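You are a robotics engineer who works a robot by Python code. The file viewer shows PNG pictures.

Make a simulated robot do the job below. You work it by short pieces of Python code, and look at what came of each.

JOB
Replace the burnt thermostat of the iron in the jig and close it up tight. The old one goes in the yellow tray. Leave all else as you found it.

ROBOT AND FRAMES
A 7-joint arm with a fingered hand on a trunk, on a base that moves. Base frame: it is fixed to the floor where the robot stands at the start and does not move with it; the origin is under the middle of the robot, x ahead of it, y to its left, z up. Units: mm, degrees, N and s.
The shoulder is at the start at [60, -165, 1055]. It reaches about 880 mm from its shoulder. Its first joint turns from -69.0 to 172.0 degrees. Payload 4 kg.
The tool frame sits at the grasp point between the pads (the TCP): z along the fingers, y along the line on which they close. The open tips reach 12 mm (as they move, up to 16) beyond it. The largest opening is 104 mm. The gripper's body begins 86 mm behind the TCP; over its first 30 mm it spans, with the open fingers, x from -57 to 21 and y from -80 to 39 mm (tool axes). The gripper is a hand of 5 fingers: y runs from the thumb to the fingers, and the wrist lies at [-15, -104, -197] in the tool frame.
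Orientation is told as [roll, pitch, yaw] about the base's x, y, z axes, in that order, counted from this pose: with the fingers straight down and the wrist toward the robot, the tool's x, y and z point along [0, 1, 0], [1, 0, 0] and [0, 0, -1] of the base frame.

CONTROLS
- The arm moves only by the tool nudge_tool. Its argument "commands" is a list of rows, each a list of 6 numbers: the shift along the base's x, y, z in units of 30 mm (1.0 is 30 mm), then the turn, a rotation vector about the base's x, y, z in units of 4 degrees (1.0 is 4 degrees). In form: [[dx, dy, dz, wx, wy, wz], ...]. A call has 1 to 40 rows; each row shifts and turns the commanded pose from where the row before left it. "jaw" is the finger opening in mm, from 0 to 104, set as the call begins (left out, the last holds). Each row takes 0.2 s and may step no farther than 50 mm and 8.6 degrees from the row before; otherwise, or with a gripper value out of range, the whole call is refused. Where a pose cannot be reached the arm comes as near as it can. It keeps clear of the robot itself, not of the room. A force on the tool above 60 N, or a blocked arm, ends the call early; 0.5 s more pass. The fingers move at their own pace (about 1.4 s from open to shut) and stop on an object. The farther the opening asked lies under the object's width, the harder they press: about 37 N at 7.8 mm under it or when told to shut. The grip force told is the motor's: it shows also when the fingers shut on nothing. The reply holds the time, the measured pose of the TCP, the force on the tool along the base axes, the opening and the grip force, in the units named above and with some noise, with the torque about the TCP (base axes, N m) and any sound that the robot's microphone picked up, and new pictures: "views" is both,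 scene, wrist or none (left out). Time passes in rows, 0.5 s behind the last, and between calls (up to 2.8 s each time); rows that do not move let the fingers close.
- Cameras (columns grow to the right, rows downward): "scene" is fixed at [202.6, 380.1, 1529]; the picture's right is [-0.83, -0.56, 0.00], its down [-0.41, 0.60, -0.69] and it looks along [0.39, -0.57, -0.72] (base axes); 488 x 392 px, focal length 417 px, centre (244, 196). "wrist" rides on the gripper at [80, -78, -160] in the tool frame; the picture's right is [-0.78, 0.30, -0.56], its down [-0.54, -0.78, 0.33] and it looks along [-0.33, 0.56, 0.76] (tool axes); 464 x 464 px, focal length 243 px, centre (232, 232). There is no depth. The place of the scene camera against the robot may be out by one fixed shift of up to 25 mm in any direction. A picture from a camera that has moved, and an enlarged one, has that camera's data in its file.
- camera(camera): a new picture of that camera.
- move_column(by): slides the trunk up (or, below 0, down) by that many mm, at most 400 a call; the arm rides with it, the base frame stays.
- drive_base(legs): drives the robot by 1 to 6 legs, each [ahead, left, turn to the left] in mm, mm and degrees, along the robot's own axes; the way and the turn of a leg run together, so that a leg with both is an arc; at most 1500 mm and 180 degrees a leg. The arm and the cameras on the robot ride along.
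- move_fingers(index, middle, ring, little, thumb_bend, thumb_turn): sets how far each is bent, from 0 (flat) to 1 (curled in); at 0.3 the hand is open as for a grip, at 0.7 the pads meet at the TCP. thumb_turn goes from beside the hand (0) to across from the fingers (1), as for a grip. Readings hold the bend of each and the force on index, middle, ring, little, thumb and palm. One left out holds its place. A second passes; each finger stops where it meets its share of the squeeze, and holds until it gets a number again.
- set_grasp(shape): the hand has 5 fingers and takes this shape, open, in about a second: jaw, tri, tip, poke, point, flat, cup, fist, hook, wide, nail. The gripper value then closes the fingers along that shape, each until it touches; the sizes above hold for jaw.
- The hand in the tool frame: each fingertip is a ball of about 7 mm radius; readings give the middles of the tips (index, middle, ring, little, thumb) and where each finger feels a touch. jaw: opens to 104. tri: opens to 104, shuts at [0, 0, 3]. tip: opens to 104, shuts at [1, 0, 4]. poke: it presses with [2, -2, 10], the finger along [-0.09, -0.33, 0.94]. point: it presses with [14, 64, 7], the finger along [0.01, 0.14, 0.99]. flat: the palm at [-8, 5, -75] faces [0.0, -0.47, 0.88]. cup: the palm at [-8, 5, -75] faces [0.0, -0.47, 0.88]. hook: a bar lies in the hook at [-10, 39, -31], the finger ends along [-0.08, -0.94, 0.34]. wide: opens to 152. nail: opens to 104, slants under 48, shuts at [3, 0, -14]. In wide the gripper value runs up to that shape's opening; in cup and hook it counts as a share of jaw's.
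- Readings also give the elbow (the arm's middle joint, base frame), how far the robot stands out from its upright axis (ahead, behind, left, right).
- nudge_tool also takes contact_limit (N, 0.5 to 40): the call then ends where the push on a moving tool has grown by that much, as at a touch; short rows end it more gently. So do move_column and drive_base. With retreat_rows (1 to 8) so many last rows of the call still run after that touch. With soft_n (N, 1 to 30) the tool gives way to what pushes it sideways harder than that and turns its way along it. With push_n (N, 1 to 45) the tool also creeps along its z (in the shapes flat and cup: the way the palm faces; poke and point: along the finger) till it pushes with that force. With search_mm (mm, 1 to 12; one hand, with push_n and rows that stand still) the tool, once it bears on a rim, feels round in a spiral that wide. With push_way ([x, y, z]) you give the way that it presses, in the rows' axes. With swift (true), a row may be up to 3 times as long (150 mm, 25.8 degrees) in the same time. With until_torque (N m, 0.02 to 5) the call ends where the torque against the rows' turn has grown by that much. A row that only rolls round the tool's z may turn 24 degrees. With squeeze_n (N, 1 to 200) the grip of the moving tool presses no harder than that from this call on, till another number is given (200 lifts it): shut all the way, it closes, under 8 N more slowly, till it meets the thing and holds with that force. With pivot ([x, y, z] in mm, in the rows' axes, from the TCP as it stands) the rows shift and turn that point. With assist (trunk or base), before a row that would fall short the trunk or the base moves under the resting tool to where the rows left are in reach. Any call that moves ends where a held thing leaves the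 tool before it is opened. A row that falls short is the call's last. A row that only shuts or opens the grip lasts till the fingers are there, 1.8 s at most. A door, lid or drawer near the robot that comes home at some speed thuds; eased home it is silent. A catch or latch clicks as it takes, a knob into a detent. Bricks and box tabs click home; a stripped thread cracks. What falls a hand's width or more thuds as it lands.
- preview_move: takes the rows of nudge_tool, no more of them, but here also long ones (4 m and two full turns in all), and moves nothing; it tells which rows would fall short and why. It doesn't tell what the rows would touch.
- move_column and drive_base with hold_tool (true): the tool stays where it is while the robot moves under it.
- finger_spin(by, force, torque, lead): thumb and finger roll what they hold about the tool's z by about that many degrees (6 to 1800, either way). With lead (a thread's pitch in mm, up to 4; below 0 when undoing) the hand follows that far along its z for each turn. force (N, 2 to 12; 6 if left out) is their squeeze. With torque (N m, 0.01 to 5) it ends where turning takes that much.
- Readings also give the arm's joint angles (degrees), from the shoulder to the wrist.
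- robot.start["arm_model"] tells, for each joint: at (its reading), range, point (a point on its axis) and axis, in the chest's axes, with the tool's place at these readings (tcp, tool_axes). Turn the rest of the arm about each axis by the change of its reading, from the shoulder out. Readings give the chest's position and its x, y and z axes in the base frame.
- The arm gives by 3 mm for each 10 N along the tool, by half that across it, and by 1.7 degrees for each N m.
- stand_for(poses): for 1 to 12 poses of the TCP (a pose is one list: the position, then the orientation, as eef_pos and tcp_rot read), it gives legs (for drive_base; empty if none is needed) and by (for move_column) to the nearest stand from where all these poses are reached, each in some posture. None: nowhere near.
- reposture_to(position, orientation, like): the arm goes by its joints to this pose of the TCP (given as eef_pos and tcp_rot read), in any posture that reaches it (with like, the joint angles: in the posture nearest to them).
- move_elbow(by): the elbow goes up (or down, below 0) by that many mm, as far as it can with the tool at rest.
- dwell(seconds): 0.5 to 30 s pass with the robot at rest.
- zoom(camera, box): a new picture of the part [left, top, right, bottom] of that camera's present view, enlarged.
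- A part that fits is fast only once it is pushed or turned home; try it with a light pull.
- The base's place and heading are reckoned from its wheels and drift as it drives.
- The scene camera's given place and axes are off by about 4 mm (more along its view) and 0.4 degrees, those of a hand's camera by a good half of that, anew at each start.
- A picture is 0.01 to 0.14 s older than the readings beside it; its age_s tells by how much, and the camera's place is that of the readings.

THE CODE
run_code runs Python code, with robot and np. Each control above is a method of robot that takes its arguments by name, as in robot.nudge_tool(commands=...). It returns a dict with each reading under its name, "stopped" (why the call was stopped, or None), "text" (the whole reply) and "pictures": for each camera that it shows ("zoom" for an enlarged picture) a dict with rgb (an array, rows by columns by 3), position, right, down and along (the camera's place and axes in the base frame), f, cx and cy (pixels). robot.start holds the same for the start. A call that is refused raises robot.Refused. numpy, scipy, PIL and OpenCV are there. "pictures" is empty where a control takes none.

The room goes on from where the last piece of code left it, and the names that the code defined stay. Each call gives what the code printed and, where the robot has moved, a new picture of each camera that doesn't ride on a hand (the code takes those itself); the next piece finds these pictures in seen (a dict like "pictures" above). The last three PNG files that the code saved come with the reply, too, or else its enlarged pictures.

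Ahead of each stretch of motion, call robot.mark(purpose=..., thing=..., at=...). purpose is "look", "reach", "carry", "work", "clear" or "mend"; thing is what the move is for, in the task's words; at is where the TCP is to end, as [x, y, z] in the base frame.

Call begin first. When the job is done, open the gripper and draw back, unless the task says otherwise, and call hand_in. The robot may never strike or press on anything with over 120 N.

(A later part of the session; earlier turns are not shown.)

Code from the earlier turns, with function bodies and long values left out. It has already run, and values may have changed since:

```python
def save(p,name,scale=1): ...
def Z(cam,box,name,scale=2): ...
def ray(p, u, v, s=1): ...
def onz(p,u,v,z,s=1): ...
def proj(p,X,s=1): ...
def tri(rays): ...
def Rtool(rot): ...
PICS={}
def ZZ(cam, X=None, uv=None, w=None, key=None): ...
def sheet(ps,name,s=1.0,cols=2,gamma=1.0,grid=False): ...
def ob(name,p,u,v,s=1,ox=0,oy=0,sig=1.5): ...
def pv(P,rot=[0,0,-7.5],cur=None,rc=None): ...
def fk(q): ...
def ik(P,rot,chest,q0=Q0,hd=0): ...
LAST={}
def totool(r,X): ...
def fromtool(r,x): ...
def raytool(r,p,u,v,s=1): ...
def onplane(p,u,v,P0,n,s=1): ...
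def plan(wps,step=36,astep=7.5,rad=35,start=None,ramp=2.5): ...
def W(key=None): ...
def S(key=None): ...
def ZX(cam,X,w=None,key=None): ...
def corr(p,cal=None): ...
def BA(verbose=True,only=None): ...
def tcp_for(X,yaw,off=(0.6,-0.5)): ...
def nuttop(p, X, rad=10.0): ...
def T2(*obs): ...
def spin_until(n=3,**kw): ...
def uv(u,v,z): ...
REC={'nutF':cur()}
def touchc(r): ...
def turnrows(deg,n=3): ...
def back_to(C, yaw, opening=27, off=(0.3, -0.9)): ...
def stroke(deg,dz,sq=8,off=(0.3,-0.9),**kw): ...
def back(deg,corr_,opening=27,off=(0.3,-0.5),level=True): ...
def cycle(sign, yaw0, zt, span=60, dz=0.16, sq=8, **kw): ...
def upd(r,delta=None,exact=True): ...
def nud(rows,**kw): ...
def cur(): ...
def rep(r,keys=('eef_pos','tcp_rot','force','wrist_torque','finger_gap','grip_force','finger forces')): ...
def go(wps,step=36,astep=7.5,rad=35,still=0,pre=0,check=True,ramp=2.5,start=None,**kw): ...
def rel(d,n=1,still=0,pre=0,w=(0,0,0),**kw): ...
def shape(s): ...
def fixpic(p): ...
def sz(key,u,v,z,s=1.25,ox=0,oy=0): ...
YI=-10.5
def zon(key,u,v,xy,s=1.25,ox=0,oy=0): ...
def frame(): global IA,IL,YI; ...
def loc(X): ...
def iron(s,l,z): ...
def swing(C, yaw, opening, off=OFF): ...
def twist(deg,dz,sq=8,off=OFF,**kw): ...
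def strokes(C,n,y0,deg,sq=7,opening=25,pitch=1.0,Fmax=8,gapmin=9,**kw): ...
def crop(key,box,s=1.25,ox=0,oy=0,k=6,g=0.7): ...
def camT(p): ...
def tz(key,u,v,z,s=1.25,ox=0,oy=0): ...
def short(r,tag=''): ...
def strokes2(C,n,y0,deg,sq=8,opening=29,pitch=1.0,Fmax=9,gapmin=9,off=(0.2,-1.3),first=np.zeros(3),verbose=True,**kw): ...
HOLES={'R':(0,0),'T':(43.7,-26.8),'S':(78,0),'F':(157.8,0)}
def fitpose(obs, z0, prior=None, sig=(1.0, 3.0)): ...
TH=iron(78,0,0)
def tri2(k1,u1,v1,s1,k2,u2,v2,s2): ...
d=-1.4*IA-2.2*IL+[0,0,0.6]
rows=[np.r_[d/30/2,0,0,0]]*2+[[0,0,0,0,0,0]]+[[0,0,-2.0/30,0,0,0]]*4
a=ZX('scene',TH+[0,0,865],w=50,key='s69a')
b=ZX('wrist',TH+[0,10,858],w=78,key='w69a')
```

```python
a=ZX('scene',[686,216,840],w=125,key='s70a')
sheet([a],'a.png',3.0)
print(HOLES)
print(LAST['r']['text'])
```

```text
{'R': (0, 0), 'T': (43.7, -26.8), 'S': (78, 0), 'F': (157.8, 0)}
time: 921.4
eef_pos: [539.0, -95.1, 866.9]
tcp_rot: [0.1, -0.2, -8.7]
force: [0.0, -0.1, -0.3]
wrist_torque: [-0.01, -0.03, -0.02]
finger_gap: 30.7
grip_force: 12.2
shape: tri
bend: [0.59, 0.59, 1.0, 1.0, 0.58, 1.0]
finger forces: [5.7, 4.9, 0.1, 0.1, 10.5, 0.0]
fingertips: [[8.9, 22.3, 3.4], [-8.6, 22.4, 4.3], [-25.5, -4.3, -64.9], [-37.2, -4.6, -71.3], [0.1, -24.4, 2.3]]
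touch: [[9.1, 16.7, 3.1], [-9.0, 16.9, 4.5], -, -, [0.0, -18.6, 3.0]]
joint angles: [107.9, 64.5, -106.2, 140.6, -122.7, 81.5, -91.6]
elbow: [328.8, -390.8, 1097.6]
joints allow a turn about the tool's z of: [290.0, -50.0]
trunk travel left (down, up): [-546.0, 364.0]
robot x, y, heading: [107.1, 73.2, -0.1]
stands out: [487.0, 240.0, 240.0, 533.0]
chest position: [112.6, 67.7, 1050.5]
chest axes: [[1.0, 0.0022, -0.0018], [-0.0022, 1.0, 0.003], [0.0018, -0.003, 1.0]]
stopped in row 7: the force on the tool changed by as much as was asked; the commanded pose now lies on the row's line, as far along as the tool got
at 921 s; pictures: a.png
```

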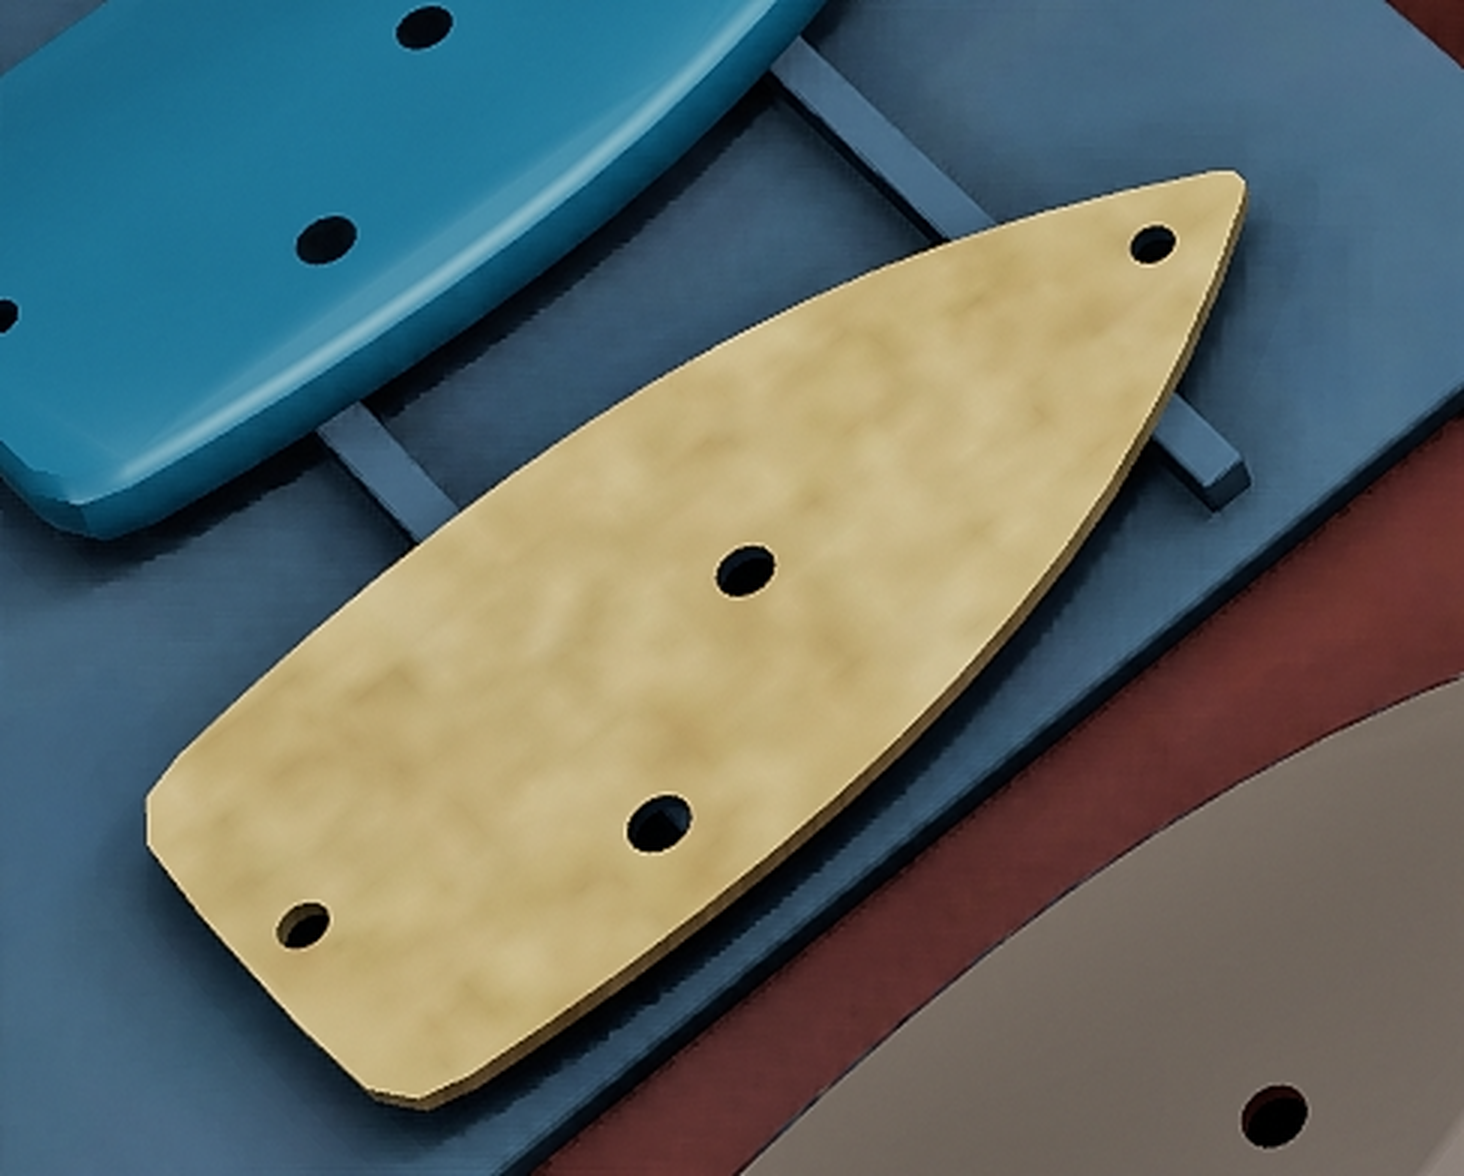

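```python
zt=839.8
H={k:sz('s70a',u,v,zt,3.0) for k,(u,v) in dict(R=(303,925),T=(659,823),S=(745,570),F=(1153,244)).items()}
print(H, np.linalg.norm(H['F']-H['R']))
PA=(H['F']-H['R']); PA/=np.linalg.norm(PA); PL=np.array([-PA[1],PA[0],0]); print('yaw',np.degrees(np.arctan2(PL[1],PL[0])))
pl=lambda X:np.array([(X-H['R'])@PA,(X-H['R'])@PL,X[2]])
for k in H: print(k,pl(H[k]))
far=[(148,800),(180,760),(290,657),(420,543),(540,455),(650,385),(760,322),(870,272),(1000,222),(1120,190),(1225,170)]
near=[(1246,185),(1220,275),(1170,392),(1110,485),(1040,572),(940,695),(850,778),(700,905),(560,1005),(460,1080),(420,1097),(370,1086),(150,845)]
O=np.array([pl(sz('s70a',u,v,zt,3.0)) for u,v in far+near]); print(O[:,:2].round(1).tolist())
x,y=O[:,0],O[:,1]; c=x*np.roll(y,-1)-np.roll(x,-1)*y; A=c.sum()/2
print('centroid',((x+np.roll(x,-1))*c).sum()/6/A,((y+np.roll(y,-1))*c).sum()/6/A)
for n,(u,v),z in [('rail1 a',(318,430),836.5),('rail1 b',(357,402),836.5),('rail1 c',(420,540),836.5),('rail1 d',(460,512),836.5),('rail2 end',(1203,487),836.5),('rail2 end',(1242,455),836.5),('cover near',(330,428),837),('cover near',(500,325),837),('cover near',(640,218),837)]: print(n,pl(sz('s70a',u,v,z,3.0)))
```

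```text
{'R': array([695.2, 290.3, 839.8]), 'T': array([664.1, 249.4, 839.8]), 'S': array([686.8, 212.7, 839.8]), 'F': array([677.9, 133. , 839.8])} 158.2032205318135
yaw -6.276492991858018
R [  0.    0.  839.8]
T [ 44.  -26.5 839.8]
S [ 78.1   0.1 839.8]
F [158.2  -0.  839.8]
[[-4.1, 36.1], [2.7, 38.5], [23.2, 41.3], [47.6, 43.5], [69.1, 42.9], [88.2, 40.6], [106.9, 37.1], [124.4, 31.4], [144.4, 23.0], [161.4, 12.9], [175.4, 2.6], [175.7, -2.5], [161.5, -13.4], [142.0, -25.0], [124.9, -31.5], [108.0, -35.7], [84.7, -41.3], [67.2, -42.4], [40.2, -42.5], [17.6, -40.2], [1.5, -39.0], [-3.7, -36.9], [-7.5, -29.8], [-7.8, 29.2]]
centroid 70.83789722698157 0.1038970261638516
rail1 a [ 49.   76.9 836.5]
rail1 b [ 56.   76.8 836.5]
rail1 c [ 48.3  46.5 836.5]
rail1 d [ 55.3  46.1 836.5]
rail2 end [135.1 -41.  836.5]
rail2 end [142.9 -41.1 836.5]
cover near [ 50.4  75.4 837. ]
cover near [ 79.4  71.4 837. ]
cover near [106.6  71.8 837. ]
at 921 s; pictures: none, as the robot has not moved
```

```python
robot.mark(purpose='work',thing='new thermostat',at=[539,-95.1,865.5])
r=rel([0,0,-1.5],n=1,still=1)
REC['th_seated']=cur()
PG=H['R']+PA*72+PL*0.0; PY=np.degrees(np.arctan2(PL[1],PL[0]))
print(PG,PY)
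robot.mark(purpose='reach',thing='tan plate',at=[PG[0],PG[1],841.6])
c=cur()
r=go([[c[0],c[1],950,c[5]],[PG[0]-20,PG[1]-50,925,PY],[PG[0],PG[1],862,PY]],pre=2,jaw=98,still=1)
print(r['fingertips'])
a=ZX('scene',TH+[0,0,865],w=50,key='s71a'); b=ZX('scene',[686,216,845],w=110,key='s71b'); w=W('w71')
sheet([a,b,w],'a.png',1.6)
```

```text
t 921.9 est [538.9 -95.  866. ] eef_pos=[538.8, -94.9, 866.5] tcp_rot=[0.1, -0.3, -8.7] force=[2.3, -0.7, 3.2] wrist_torque=[0.02, 0.03, 0.0] finger_gap=30.7 grip_force=11.6 finger forces=[6.4, 5.8, 0.1, 0.1, 10.1, 0.0]
   > touch: [[9.3, 16.8, 4.3], [-8.7, 17.1, 4.4], -, -, [-0.5, -18.6, 2.3]]
[687.4 218.7 839.8] -6.276492991858018
t 927.5 est [687.2 219.6 861.4] eef_pos=[687.0, 220.6, 860.7] tcp_rot=[0.3, 0.0, -6.5] force=[-0.6, -0.4, 0.3] wrist_torque=[0.0, -0.01, -0.01] finger_gap=95.0 grip_force=0.0 finger forces=[0.0, 0.0, 0.0, 0.0, 0.0, 0.1]
[[7.3, 55.7, 2.3], [-8.1, 56.6, 3.5], [-24.2, -6.5, -55.2], [-35.8, -8.0, -61.8], [0.2, -56.3, 2.0]]
at 928 s; pictures: scene, a.png
```

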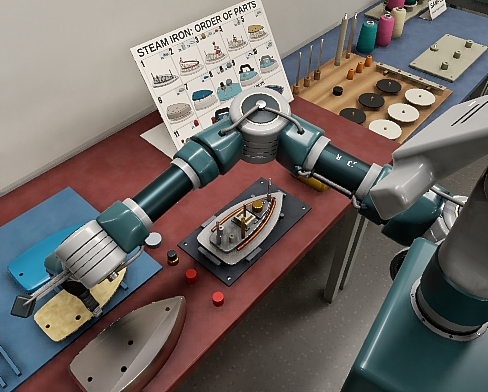

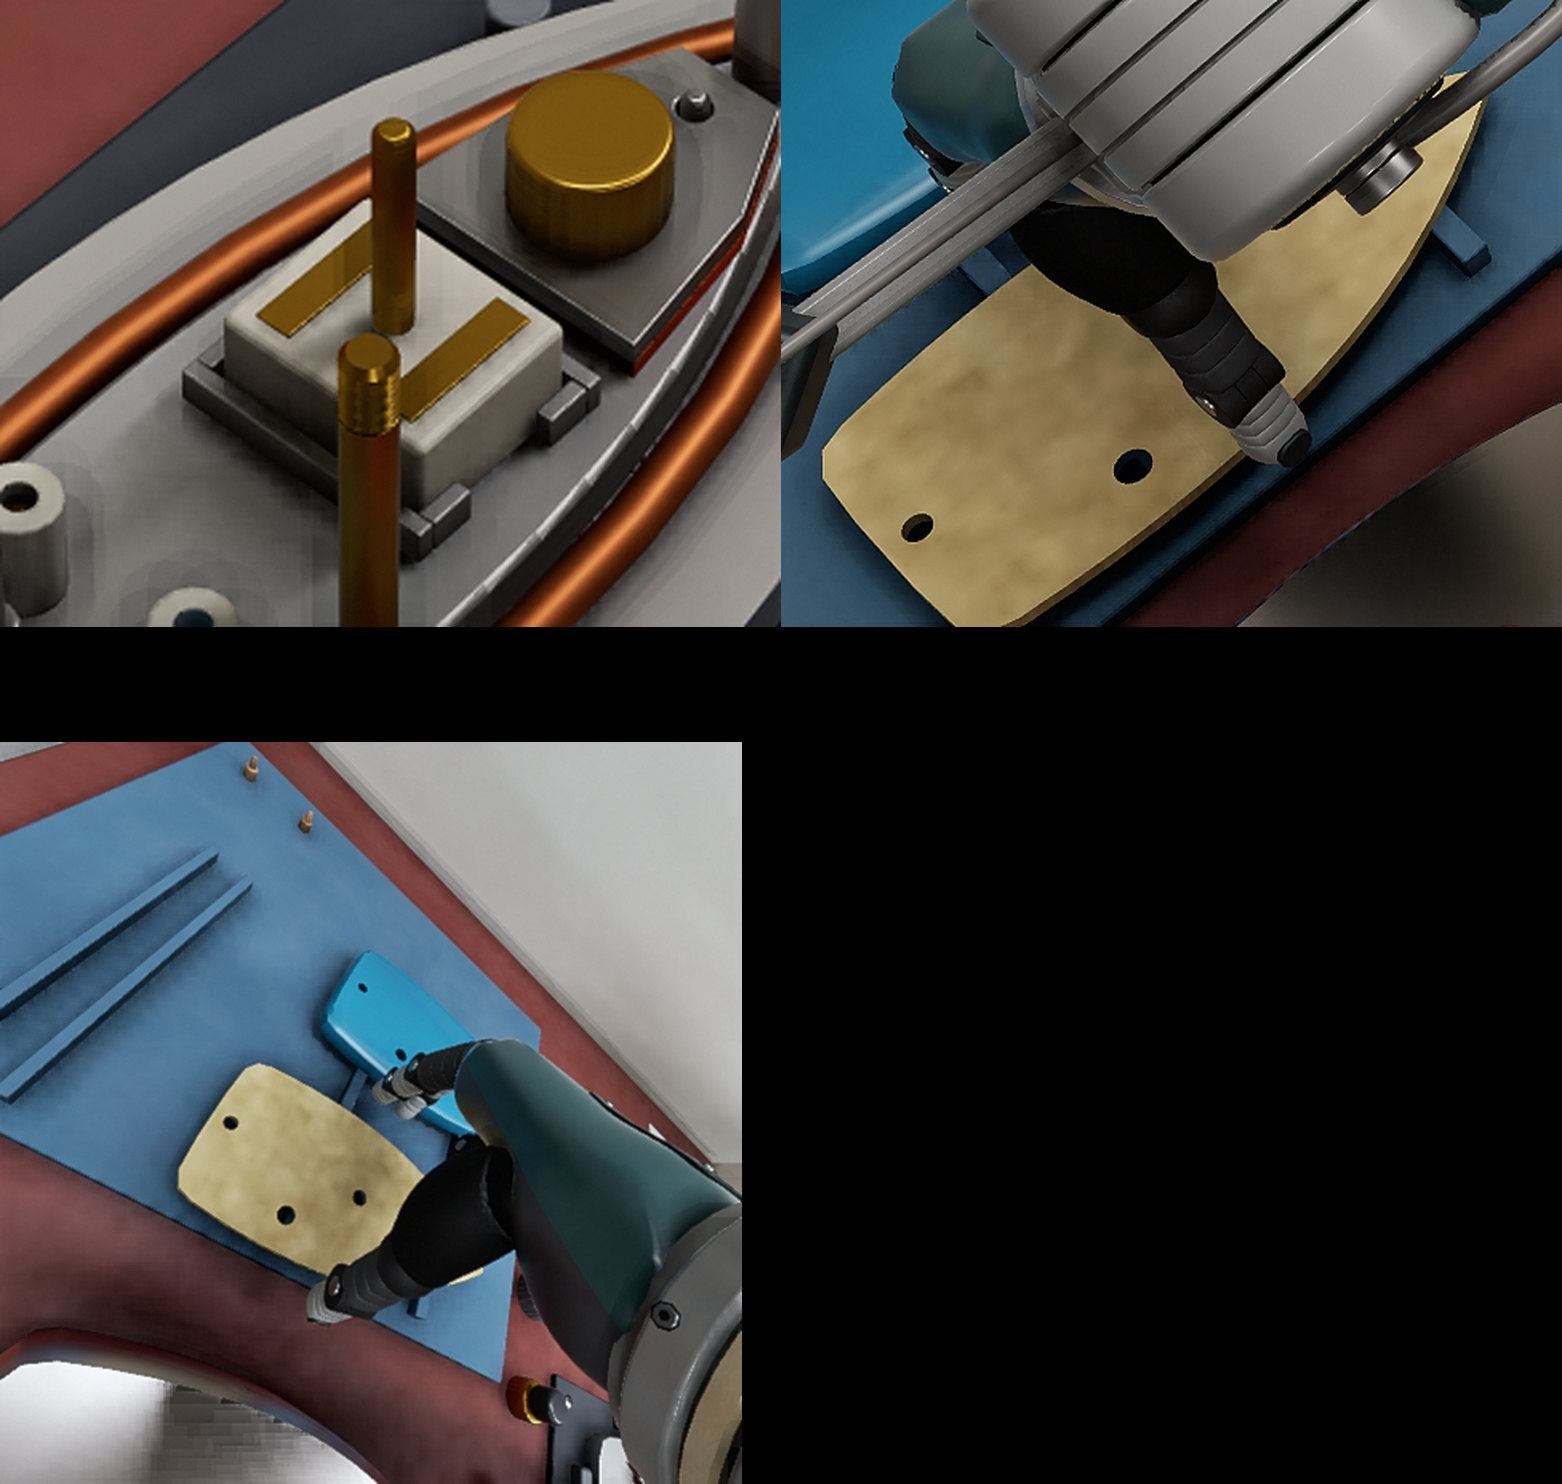

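```python
for k,(u,v) in dict(R=(231,381),T=(286,473),S=(360,456)).items(): print(k,sz('w71',u,v,839.8,1.6),H[k])
a=ZX('scene',iron(20,-10,911),w=40,key='s71c'); b=ZX('scene',iron(118,0,910),w=60,key='s71d')
sheet([a,b],'a.png',1.8)
for n,k,X in [('R','s71c',iron(0,0,915.5)),('T','s71c',iron(43.7,-26.8,907)),('S','s71d',iron(78,0,902.4)),('F','s71d',iron(157.8,0,915.5))]: print(n,proj(corr(PICS[k]),X,1.8)+[878*(k=='s71d'),0])
```

```text
R [694.3 290.  839.8] [695.2 290.3 839.8]
T [663.1 249.  839.8] [664.1 249.4 839.8]
S [686.  211.8 839.8] [686.8 212.7 839.8]
R [196.1 391.3]
T [760.2 326.5]
S [1128.5  544.3]
F [1498.4  177.9]
at 928 s; pictures: a.png
```

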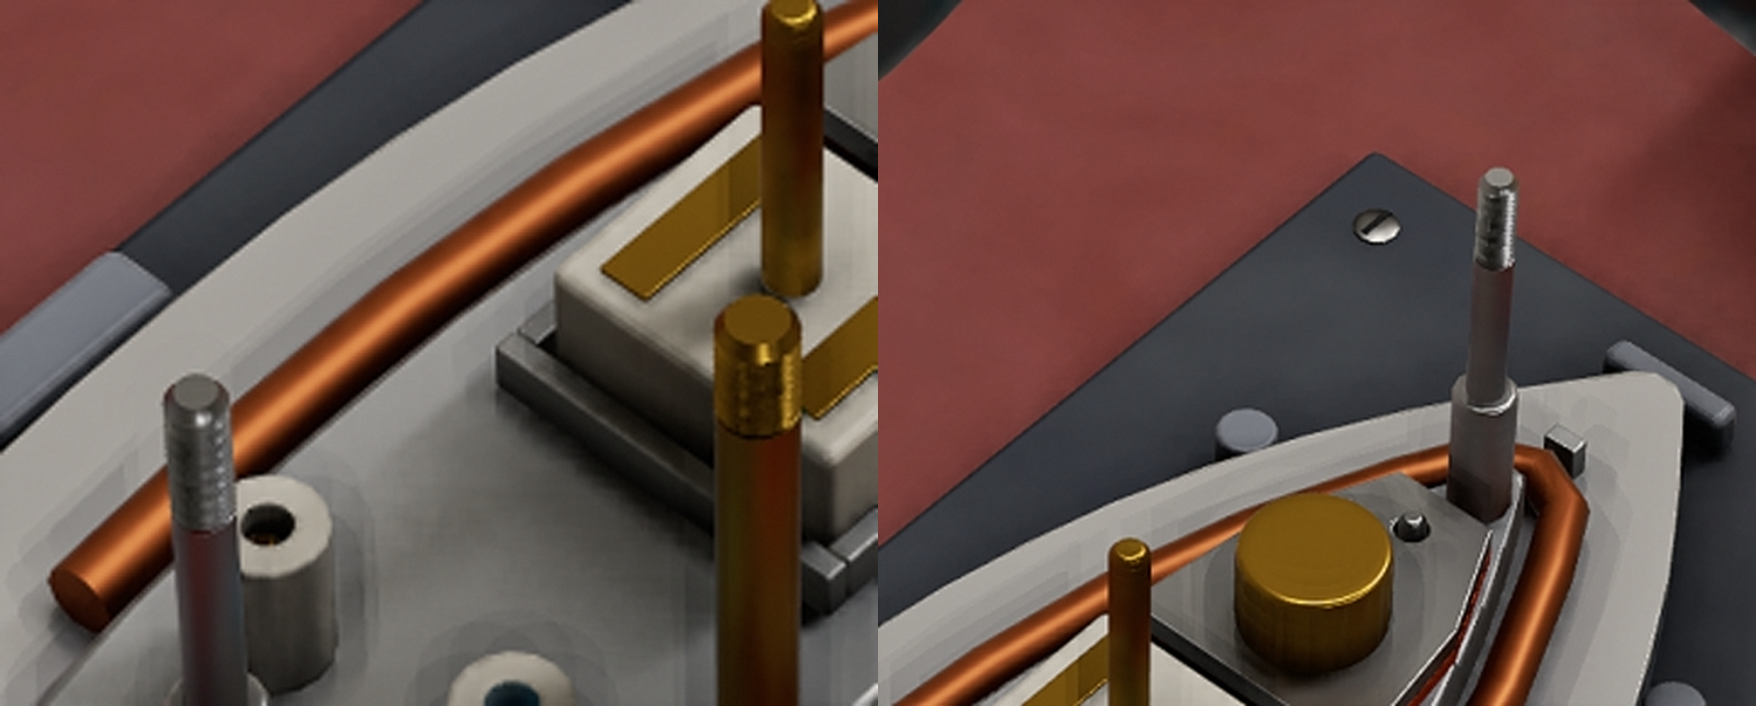

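```python
r=go([[686.8,218.1,841.4,PY]],still=1)
r=rel([0,0,0],n=4,jaw=0,squeeze_n=8)
print(r['fingertips'])
a=ZX('scene',[686,216,845],w=110,key='s72a'); w=ZX('wrist',H['R']+PA*50,w=200,key='w72a')
sheet([a,w],'a.png',1.8)
```

```text
t 928.7 est [686.7 218.3 841.4] eef_pos=[686.6, 218.6, 841.5] tcp_rot=[-0.4, 0.1, -5.9] force=[0.7, 0.4, 0.1] wrist_torque=[0.01, 0.0, 0.01] finger_gap=95.0 grip_force=0.1 finger forces=[0.0, 0.0, 0.1, 0.1, 0.0, 0.0]
t 930.4 est [686.7 218.4 841.5] eef_pos=[686.5, 218.6, 841.5] tcp_rot=[-0.4, 0.1, -5.9] force=[-0.3, -0.1, -0.4] wrist_torque=[-0.02, -0.01, 0.02] finger_gap=83.2 grip_force=8.2 finger forces=[3.0, 4.5, 0.1, 0.1, 7.3, 0.0]
   > mean force: [0.1, 0.15, 0.11]
   > touch: [[9.2, 43.7, 3.6], [-7.5, 40.6, 3.9], -, -, [1.1, -43.4, 2.4]]
[[8.6, 47.4, 5.5], [-8.6, 45.6, 3.7], [-24.7, -7.0, -60.9], [-36.3, -7.2, -67.7], [0.1, -47.8, 3.4]]
at 930 s; pictures: scene, a.png
```

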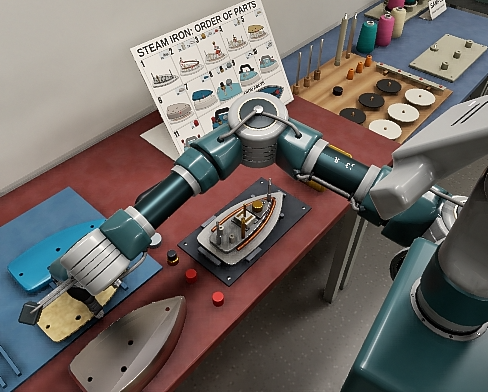

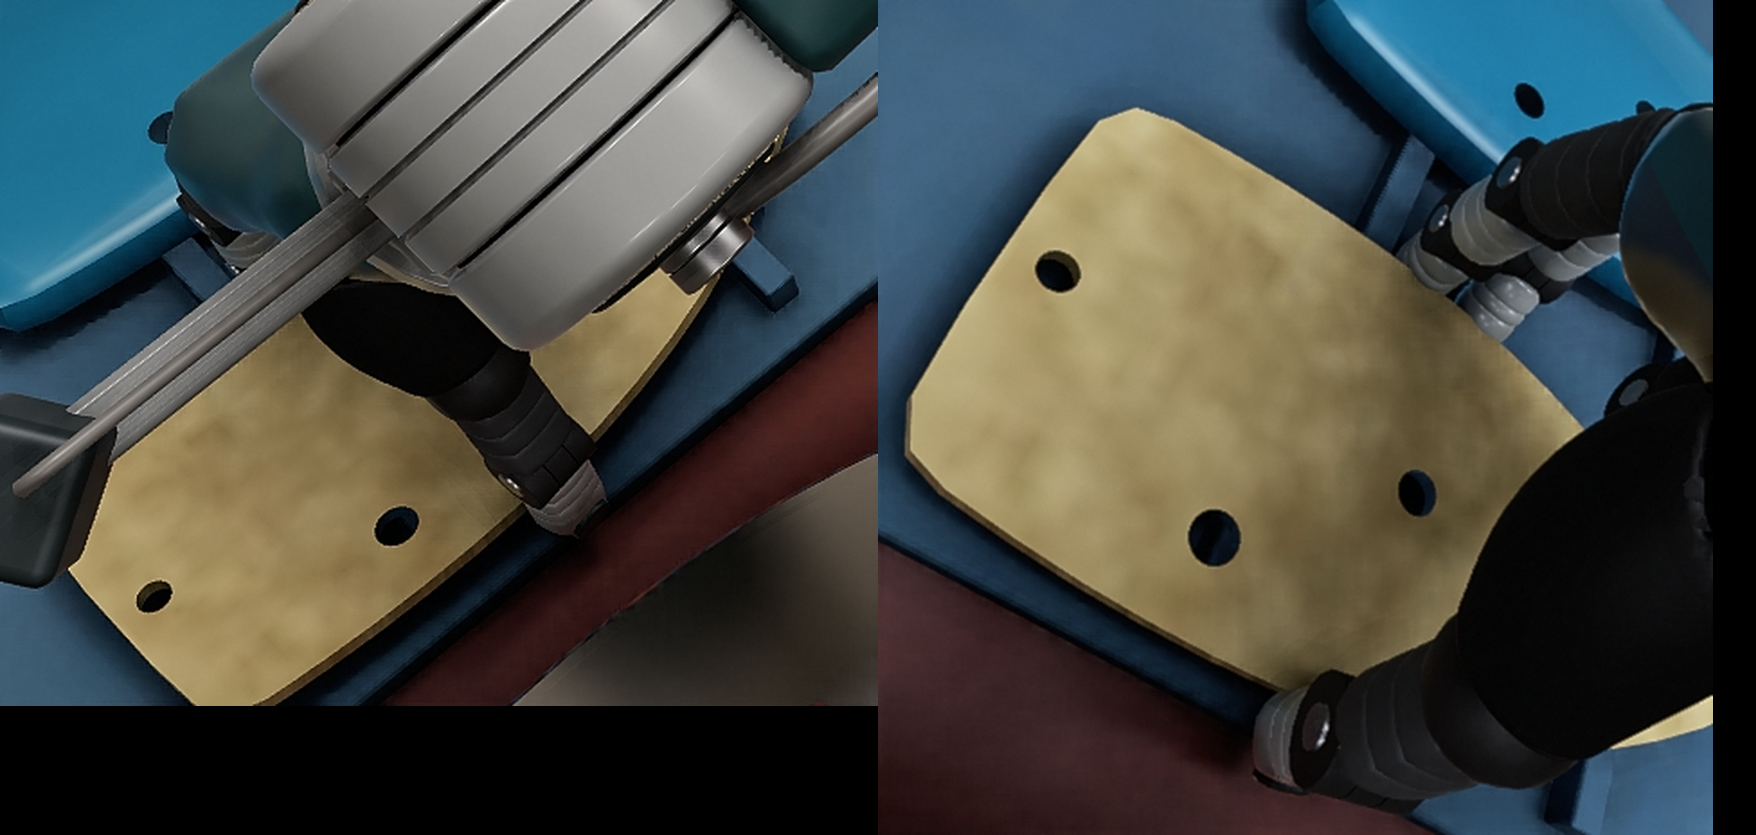

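```python
Hs={k:sz('s72a',u,v,839.8,1.8) for k,(u,v) in dict(R=(153,596),T=(396,526)).items()}
Hw={k:sz('w72a',u-878,v,839.8,1.8) for k,(u,v) in dict(R=(1057,271),T=(1214,537),S=(1417,492)).items()}
print(Hs,Hw)
c=cur(); Rt=Rtool(c[3:])
print({k:Rt.T@(X-c[:3]) for k,X in Hw.items()},{k:Rt.T@(X-c[:3]) for k,X in Hs.items()})
BOXw=PICS['w72a']
uvw=proj(corr(W()),H['R']+PA*50)
T=iron(72,0,932)+[-0.3,0,0]
robot.mark(purpose='carry',thing='tan plate',at=[T[0],T[1],877.4])
dy=YI-PY
r=go([[c[0],c[1],880,c[3],c[4],c[5]],[640,110,945,c[3],c[4],c[5]+dy/2],[T[0],T[1],948,c[3],c[4],c[5]+dy],[T[0],T[1],932,c[3],c[4],c[5]+dy]],step=26,still=1)
a=ZX('scene',iron(75,0,920),w=115,key='s73a'); w=ZZ('wrist',uv=uvw,w=200,key='w73a')
sheet([a,w],'a.png',1.8)
```

```text
{'R': array([694.8, 290.7, 839.8]), 'T': array([663.7, 249.7, 839.8])} {'R': array([694.7, 289.8, 839.8]), 'T': array([663.6, 248.4, 839.8]), 'S': array([686.9, 211.6, 839.8])}
{'R': array([71.9,  0.7,  1.2]), 'T': array([ 27.5, -26. ,   1.5]), 'S': array([-6.7,  0.9,  1.7])} {'R': array([72.7,  0.7,  1.1]), 'T': array([ 28.8, -26. ,   1.5])}
t 934.6 est [540.9 -90.6 931.5] eef_pos=[541.9, -91.3, 930.7] tcp_rot=[-0.3, 0.3, -7.3] force=[0.1, -0.6, 0.5] wrist_torque=[0.02, 0.01, 0.01] finger_gap=83.0 grip_force=7.8 finger forces=[2.9, 4.4, 0.1, 0.0, 7.2, 0.0]
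   > touch: [[9.4, 43.0, 4.1], [-8.1, 40.3, 4.0], -, -, [0.2, -42.3, 2.3]]
at 935 s; pictures: scene, a.png
```

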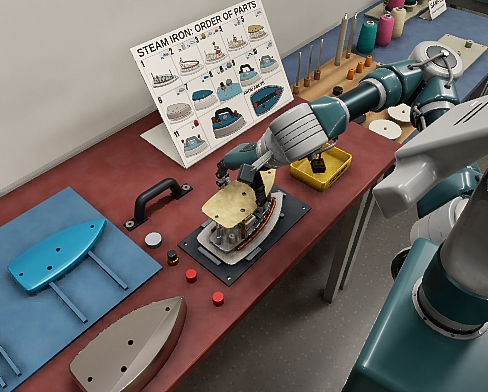

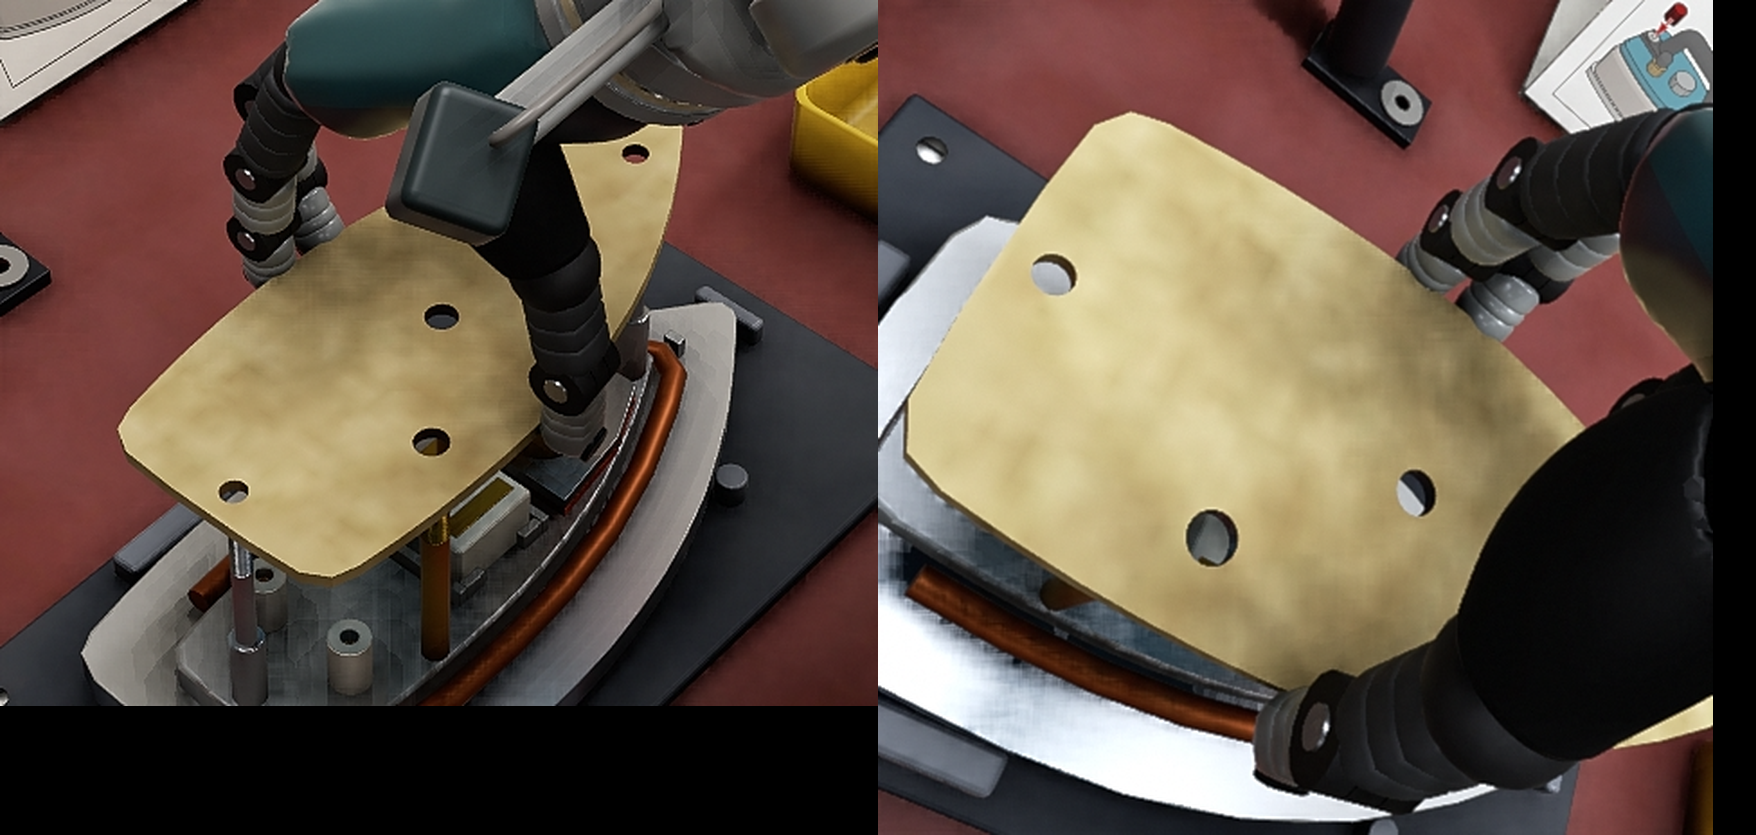

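```python
obs=[('R','s73a',233,491,1.8,0,0),('T','s73a',431,441.5,1.8,0,0),('S','s73a',441.5,316.5,1.8,0,0),('F','s73a',635.5,153.5,1.8,0,0),
('R','w73a',1053.5,274,1.8,878,0),('T','w73a',1211.5,538,1.8,878,0),('S','w73a',1415.5,493,1.8,878,0)]
R_,t_,out=fitpose(obs,930)
R2,t2,out2=fitpose(obs[:4],930)
print(cur())
```

```text
yaw-iron 0.47 pitch(nose down +) -1.21 roll(far up +) -1.49 rms 0.65
   R [551.5 -19.1 928.5] rel [  0.1   1.2 928.5]
   T [519.3 -59.  930.1] rel [  0.3   1.6 930.1]
   S [541.5 -96.4 930.1] rel [  0.1   1.9 930.1]
   F [ 531.3 -175.6  931.8] rel [  0.    2.5 931.8]
yaw-iron 0.34 pitch(nose down +) -1.34 roll(far up +) -1.4 rms 0.12
   R [552.3 -19.8 927.4] rel [  0.7   2.1 927.4]
   T [520.  -59.6 929.1] rel [  0.8   2.4 929.1]
   S [542.1 -97.2 929.2] rel [  0.7   2.5 929.2]
   F [ 531.7 -176.3  931.1] rel [  0.7   3.  931.1]
[540.9 -90.6 931.5  -0.3   0.3  -7.3]
at 935 s; pictures: none, as the robot has not moved
```

```python
d=-1.9*IL-0.2*IA+[0,0,-10]
w=1.1*IL+[0,0,-0.42]
r=rel(d,n=3,w=w,still=1)
a=ZX('scene',iron(20,-10,919),w=40,key='s74a'); b=ZX('scene',iron(130,0,919),w=50,key='s74b'); w=ZZ('wrist',uv=uvw+[-10,0],w=150,key='w74a')
sheet([a,b,w],'a.png',1.8)
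for n,k,X in [('R','s74a',iron(0,0,920)),('T','s74a',iron(43.7,-26.8,920)),('S','s74b',iron(78,0,920)),('F','s74b',iron(157.8,0,920))]: print(n,proj(corr(PICS[k]),X,1.8)+[878*(k=='s74b'),0])
```

```text
t 935.6 est [538.8 -90.6 921.7] eef_pos=[538.3, -91.4, 922.1] tcp_rot=[0.8, 0.0, -7.9] force=[0.4, -0.4, -0.5] wrist_torque=[0.02, -0.05, 0.01] finger_gap=83.0 grip_force=7.9 finger forces=[2.9, 4.4, 0.1, 0.1, 7.2, 0.0]
   > touch: [[8.7, 42.4, 5.0], [-8.5, 40.9, 3.7], -, -, [1.1, -43.7, 2.8]]
R [195.9 417. ]
T [762.2 289.5]
S [1022.8  586.6]
F [1467.8  224.8]
at 936 s; pictures: scene, a.png
```

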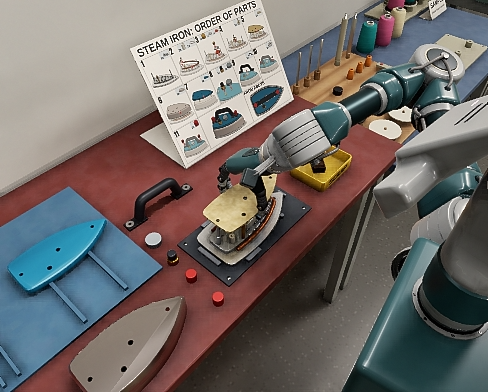

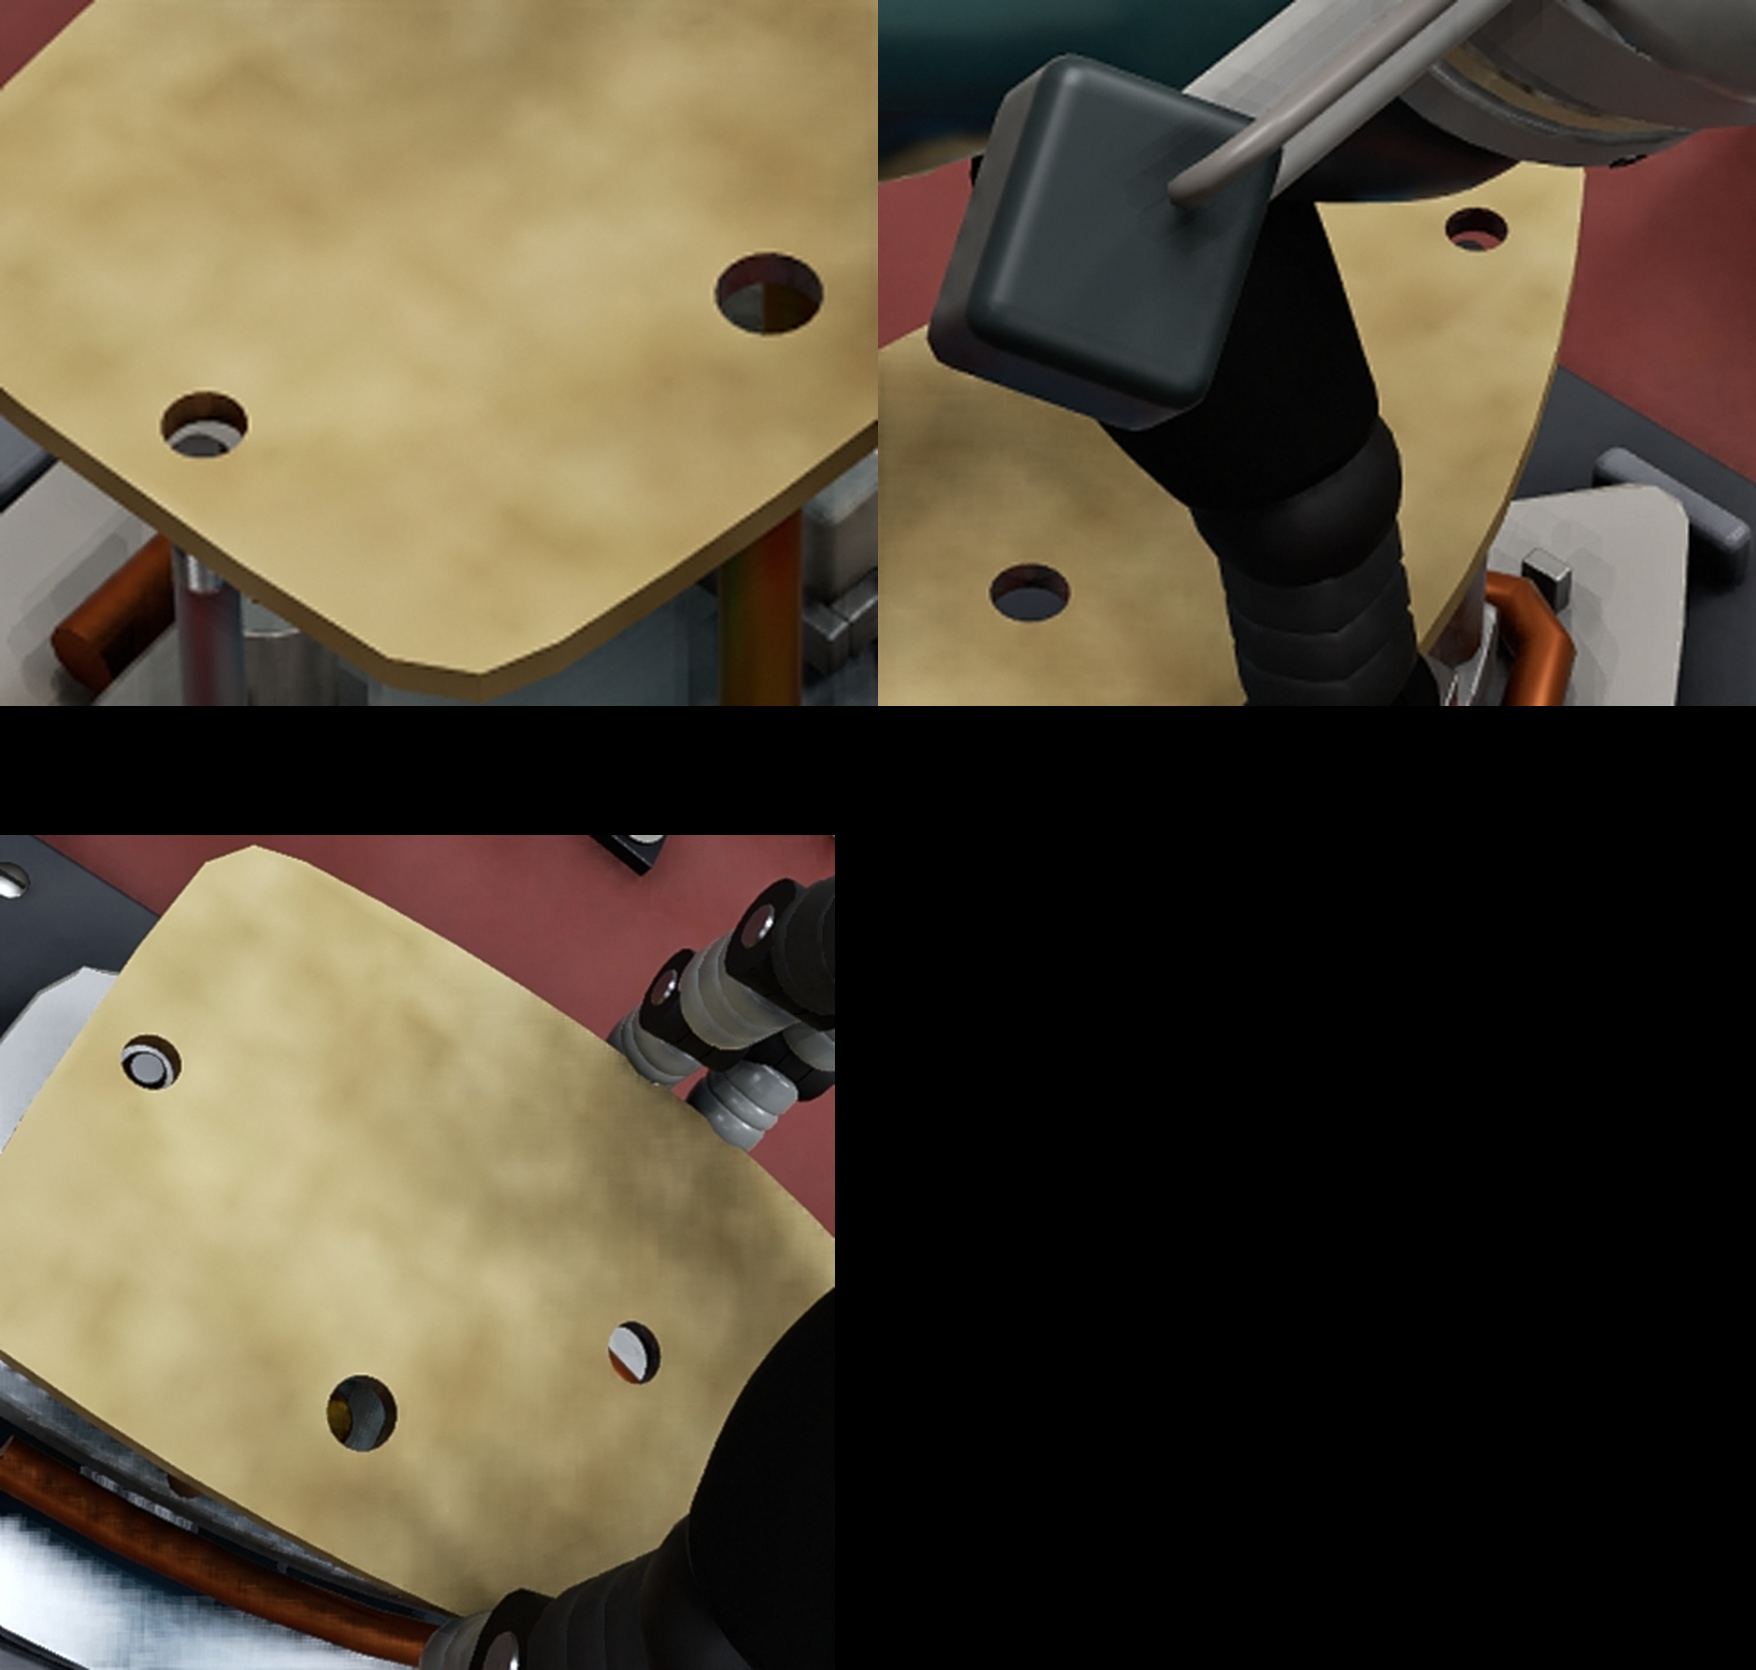

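```python
rows=[np.r_[(0.7*IL+[0,0,-0.5])/30,0,0,0]]+[[0,0,-2.5/30,0,0,0]]*7
r=rep(nud(rows,contact_limit=2.5))
a=ZX('scene',iron(75,0,900),w=115,key='s75a'); w=ZZ('wrist',uv=uvw,w=200,key='w75a')
sheet([a,w],'a.png',1.8)
```

```text
t 937.6 est [539.5 -90.3 903.4] eef_pos=[539.6, -89.5, 902.8] tcp_rot=[0.8, 0.0, -7.9] force=[-0.4, -0.4, -0.7] wrist_torque=[0.02, 0.01, 0.03] finger_gap=82.9 grip_force=7.7 finger forces=[3.0, 4.4, 0.1, 0.0, 7.4, 0.1]
   > touch: [[9.4, 42.9, 4.0], [-7.9, 40.9, 4.2], -, -, [0.8, -42.6, 1.9]]
at 938 s; pictures: scene, a.png
```

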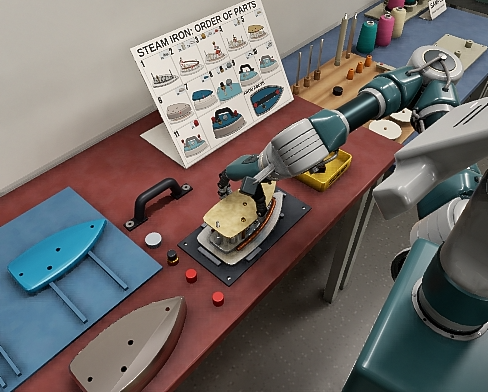

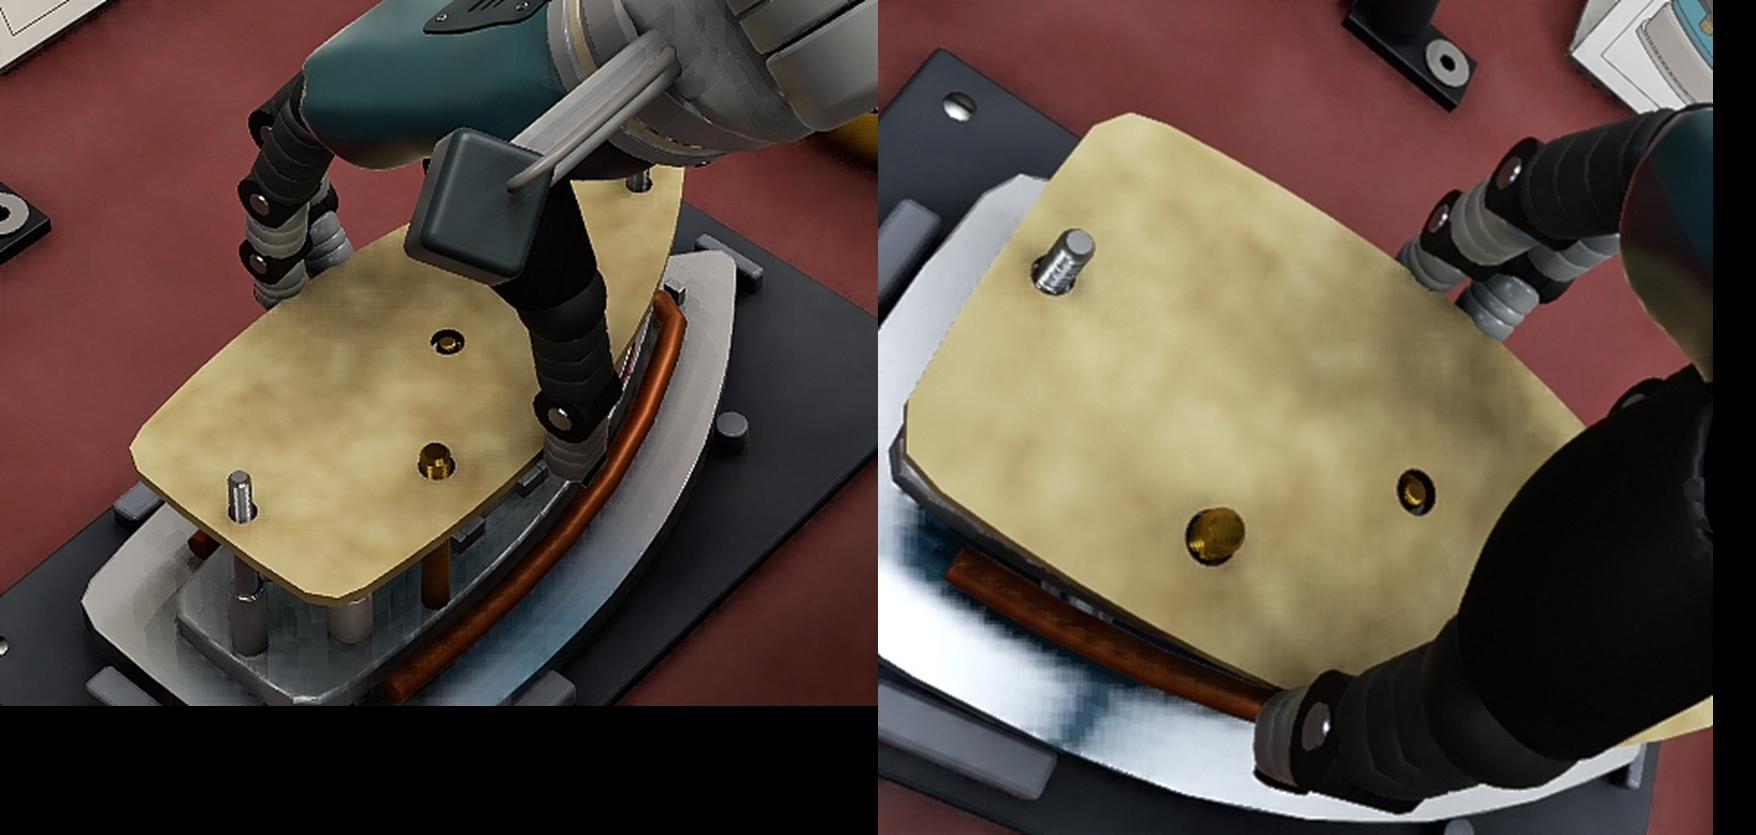

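```python
rows=[[0,0,-5/30,0,0,0]]*4+[[0,0,-2.5/30,0,0,0]]*3
r=rep(nud(rows,contact_limit=2.5))
a=ZX('scene',iron(75,0,880),w=115,key='s76a'); w=ZZ('wrist',uv=uvw,w=200,key='w76a')
sheet([a,w],'a.png',1.8)
b=ZX('scene',[543.5,235.4,860],w=150,key='s76b'); sheet([b],'b.png',3.0)
```

```text
t 939.3 est [539.7 -90.4 876.1] eef_pos=[540.1, -90.6, 876.4] tcp_rot=[0.9, 0.0, -7.8] force=[-1.0, -0.5, 1.3] wrist_torque=[0.01, 0.01, 0.0] finger_gap=82.9 grip_force=8.1 finger forces=[3.0, 4.3, 0.0, 0.1, 7.5, 0.1]
   > touch: [[8.8, 42.7, 3.1], [-8.1, 41.0, 4.1], -, -, [1.5, -43.3, 3.0]]
at 939 s; pictures: scene, a.png, b.png
```

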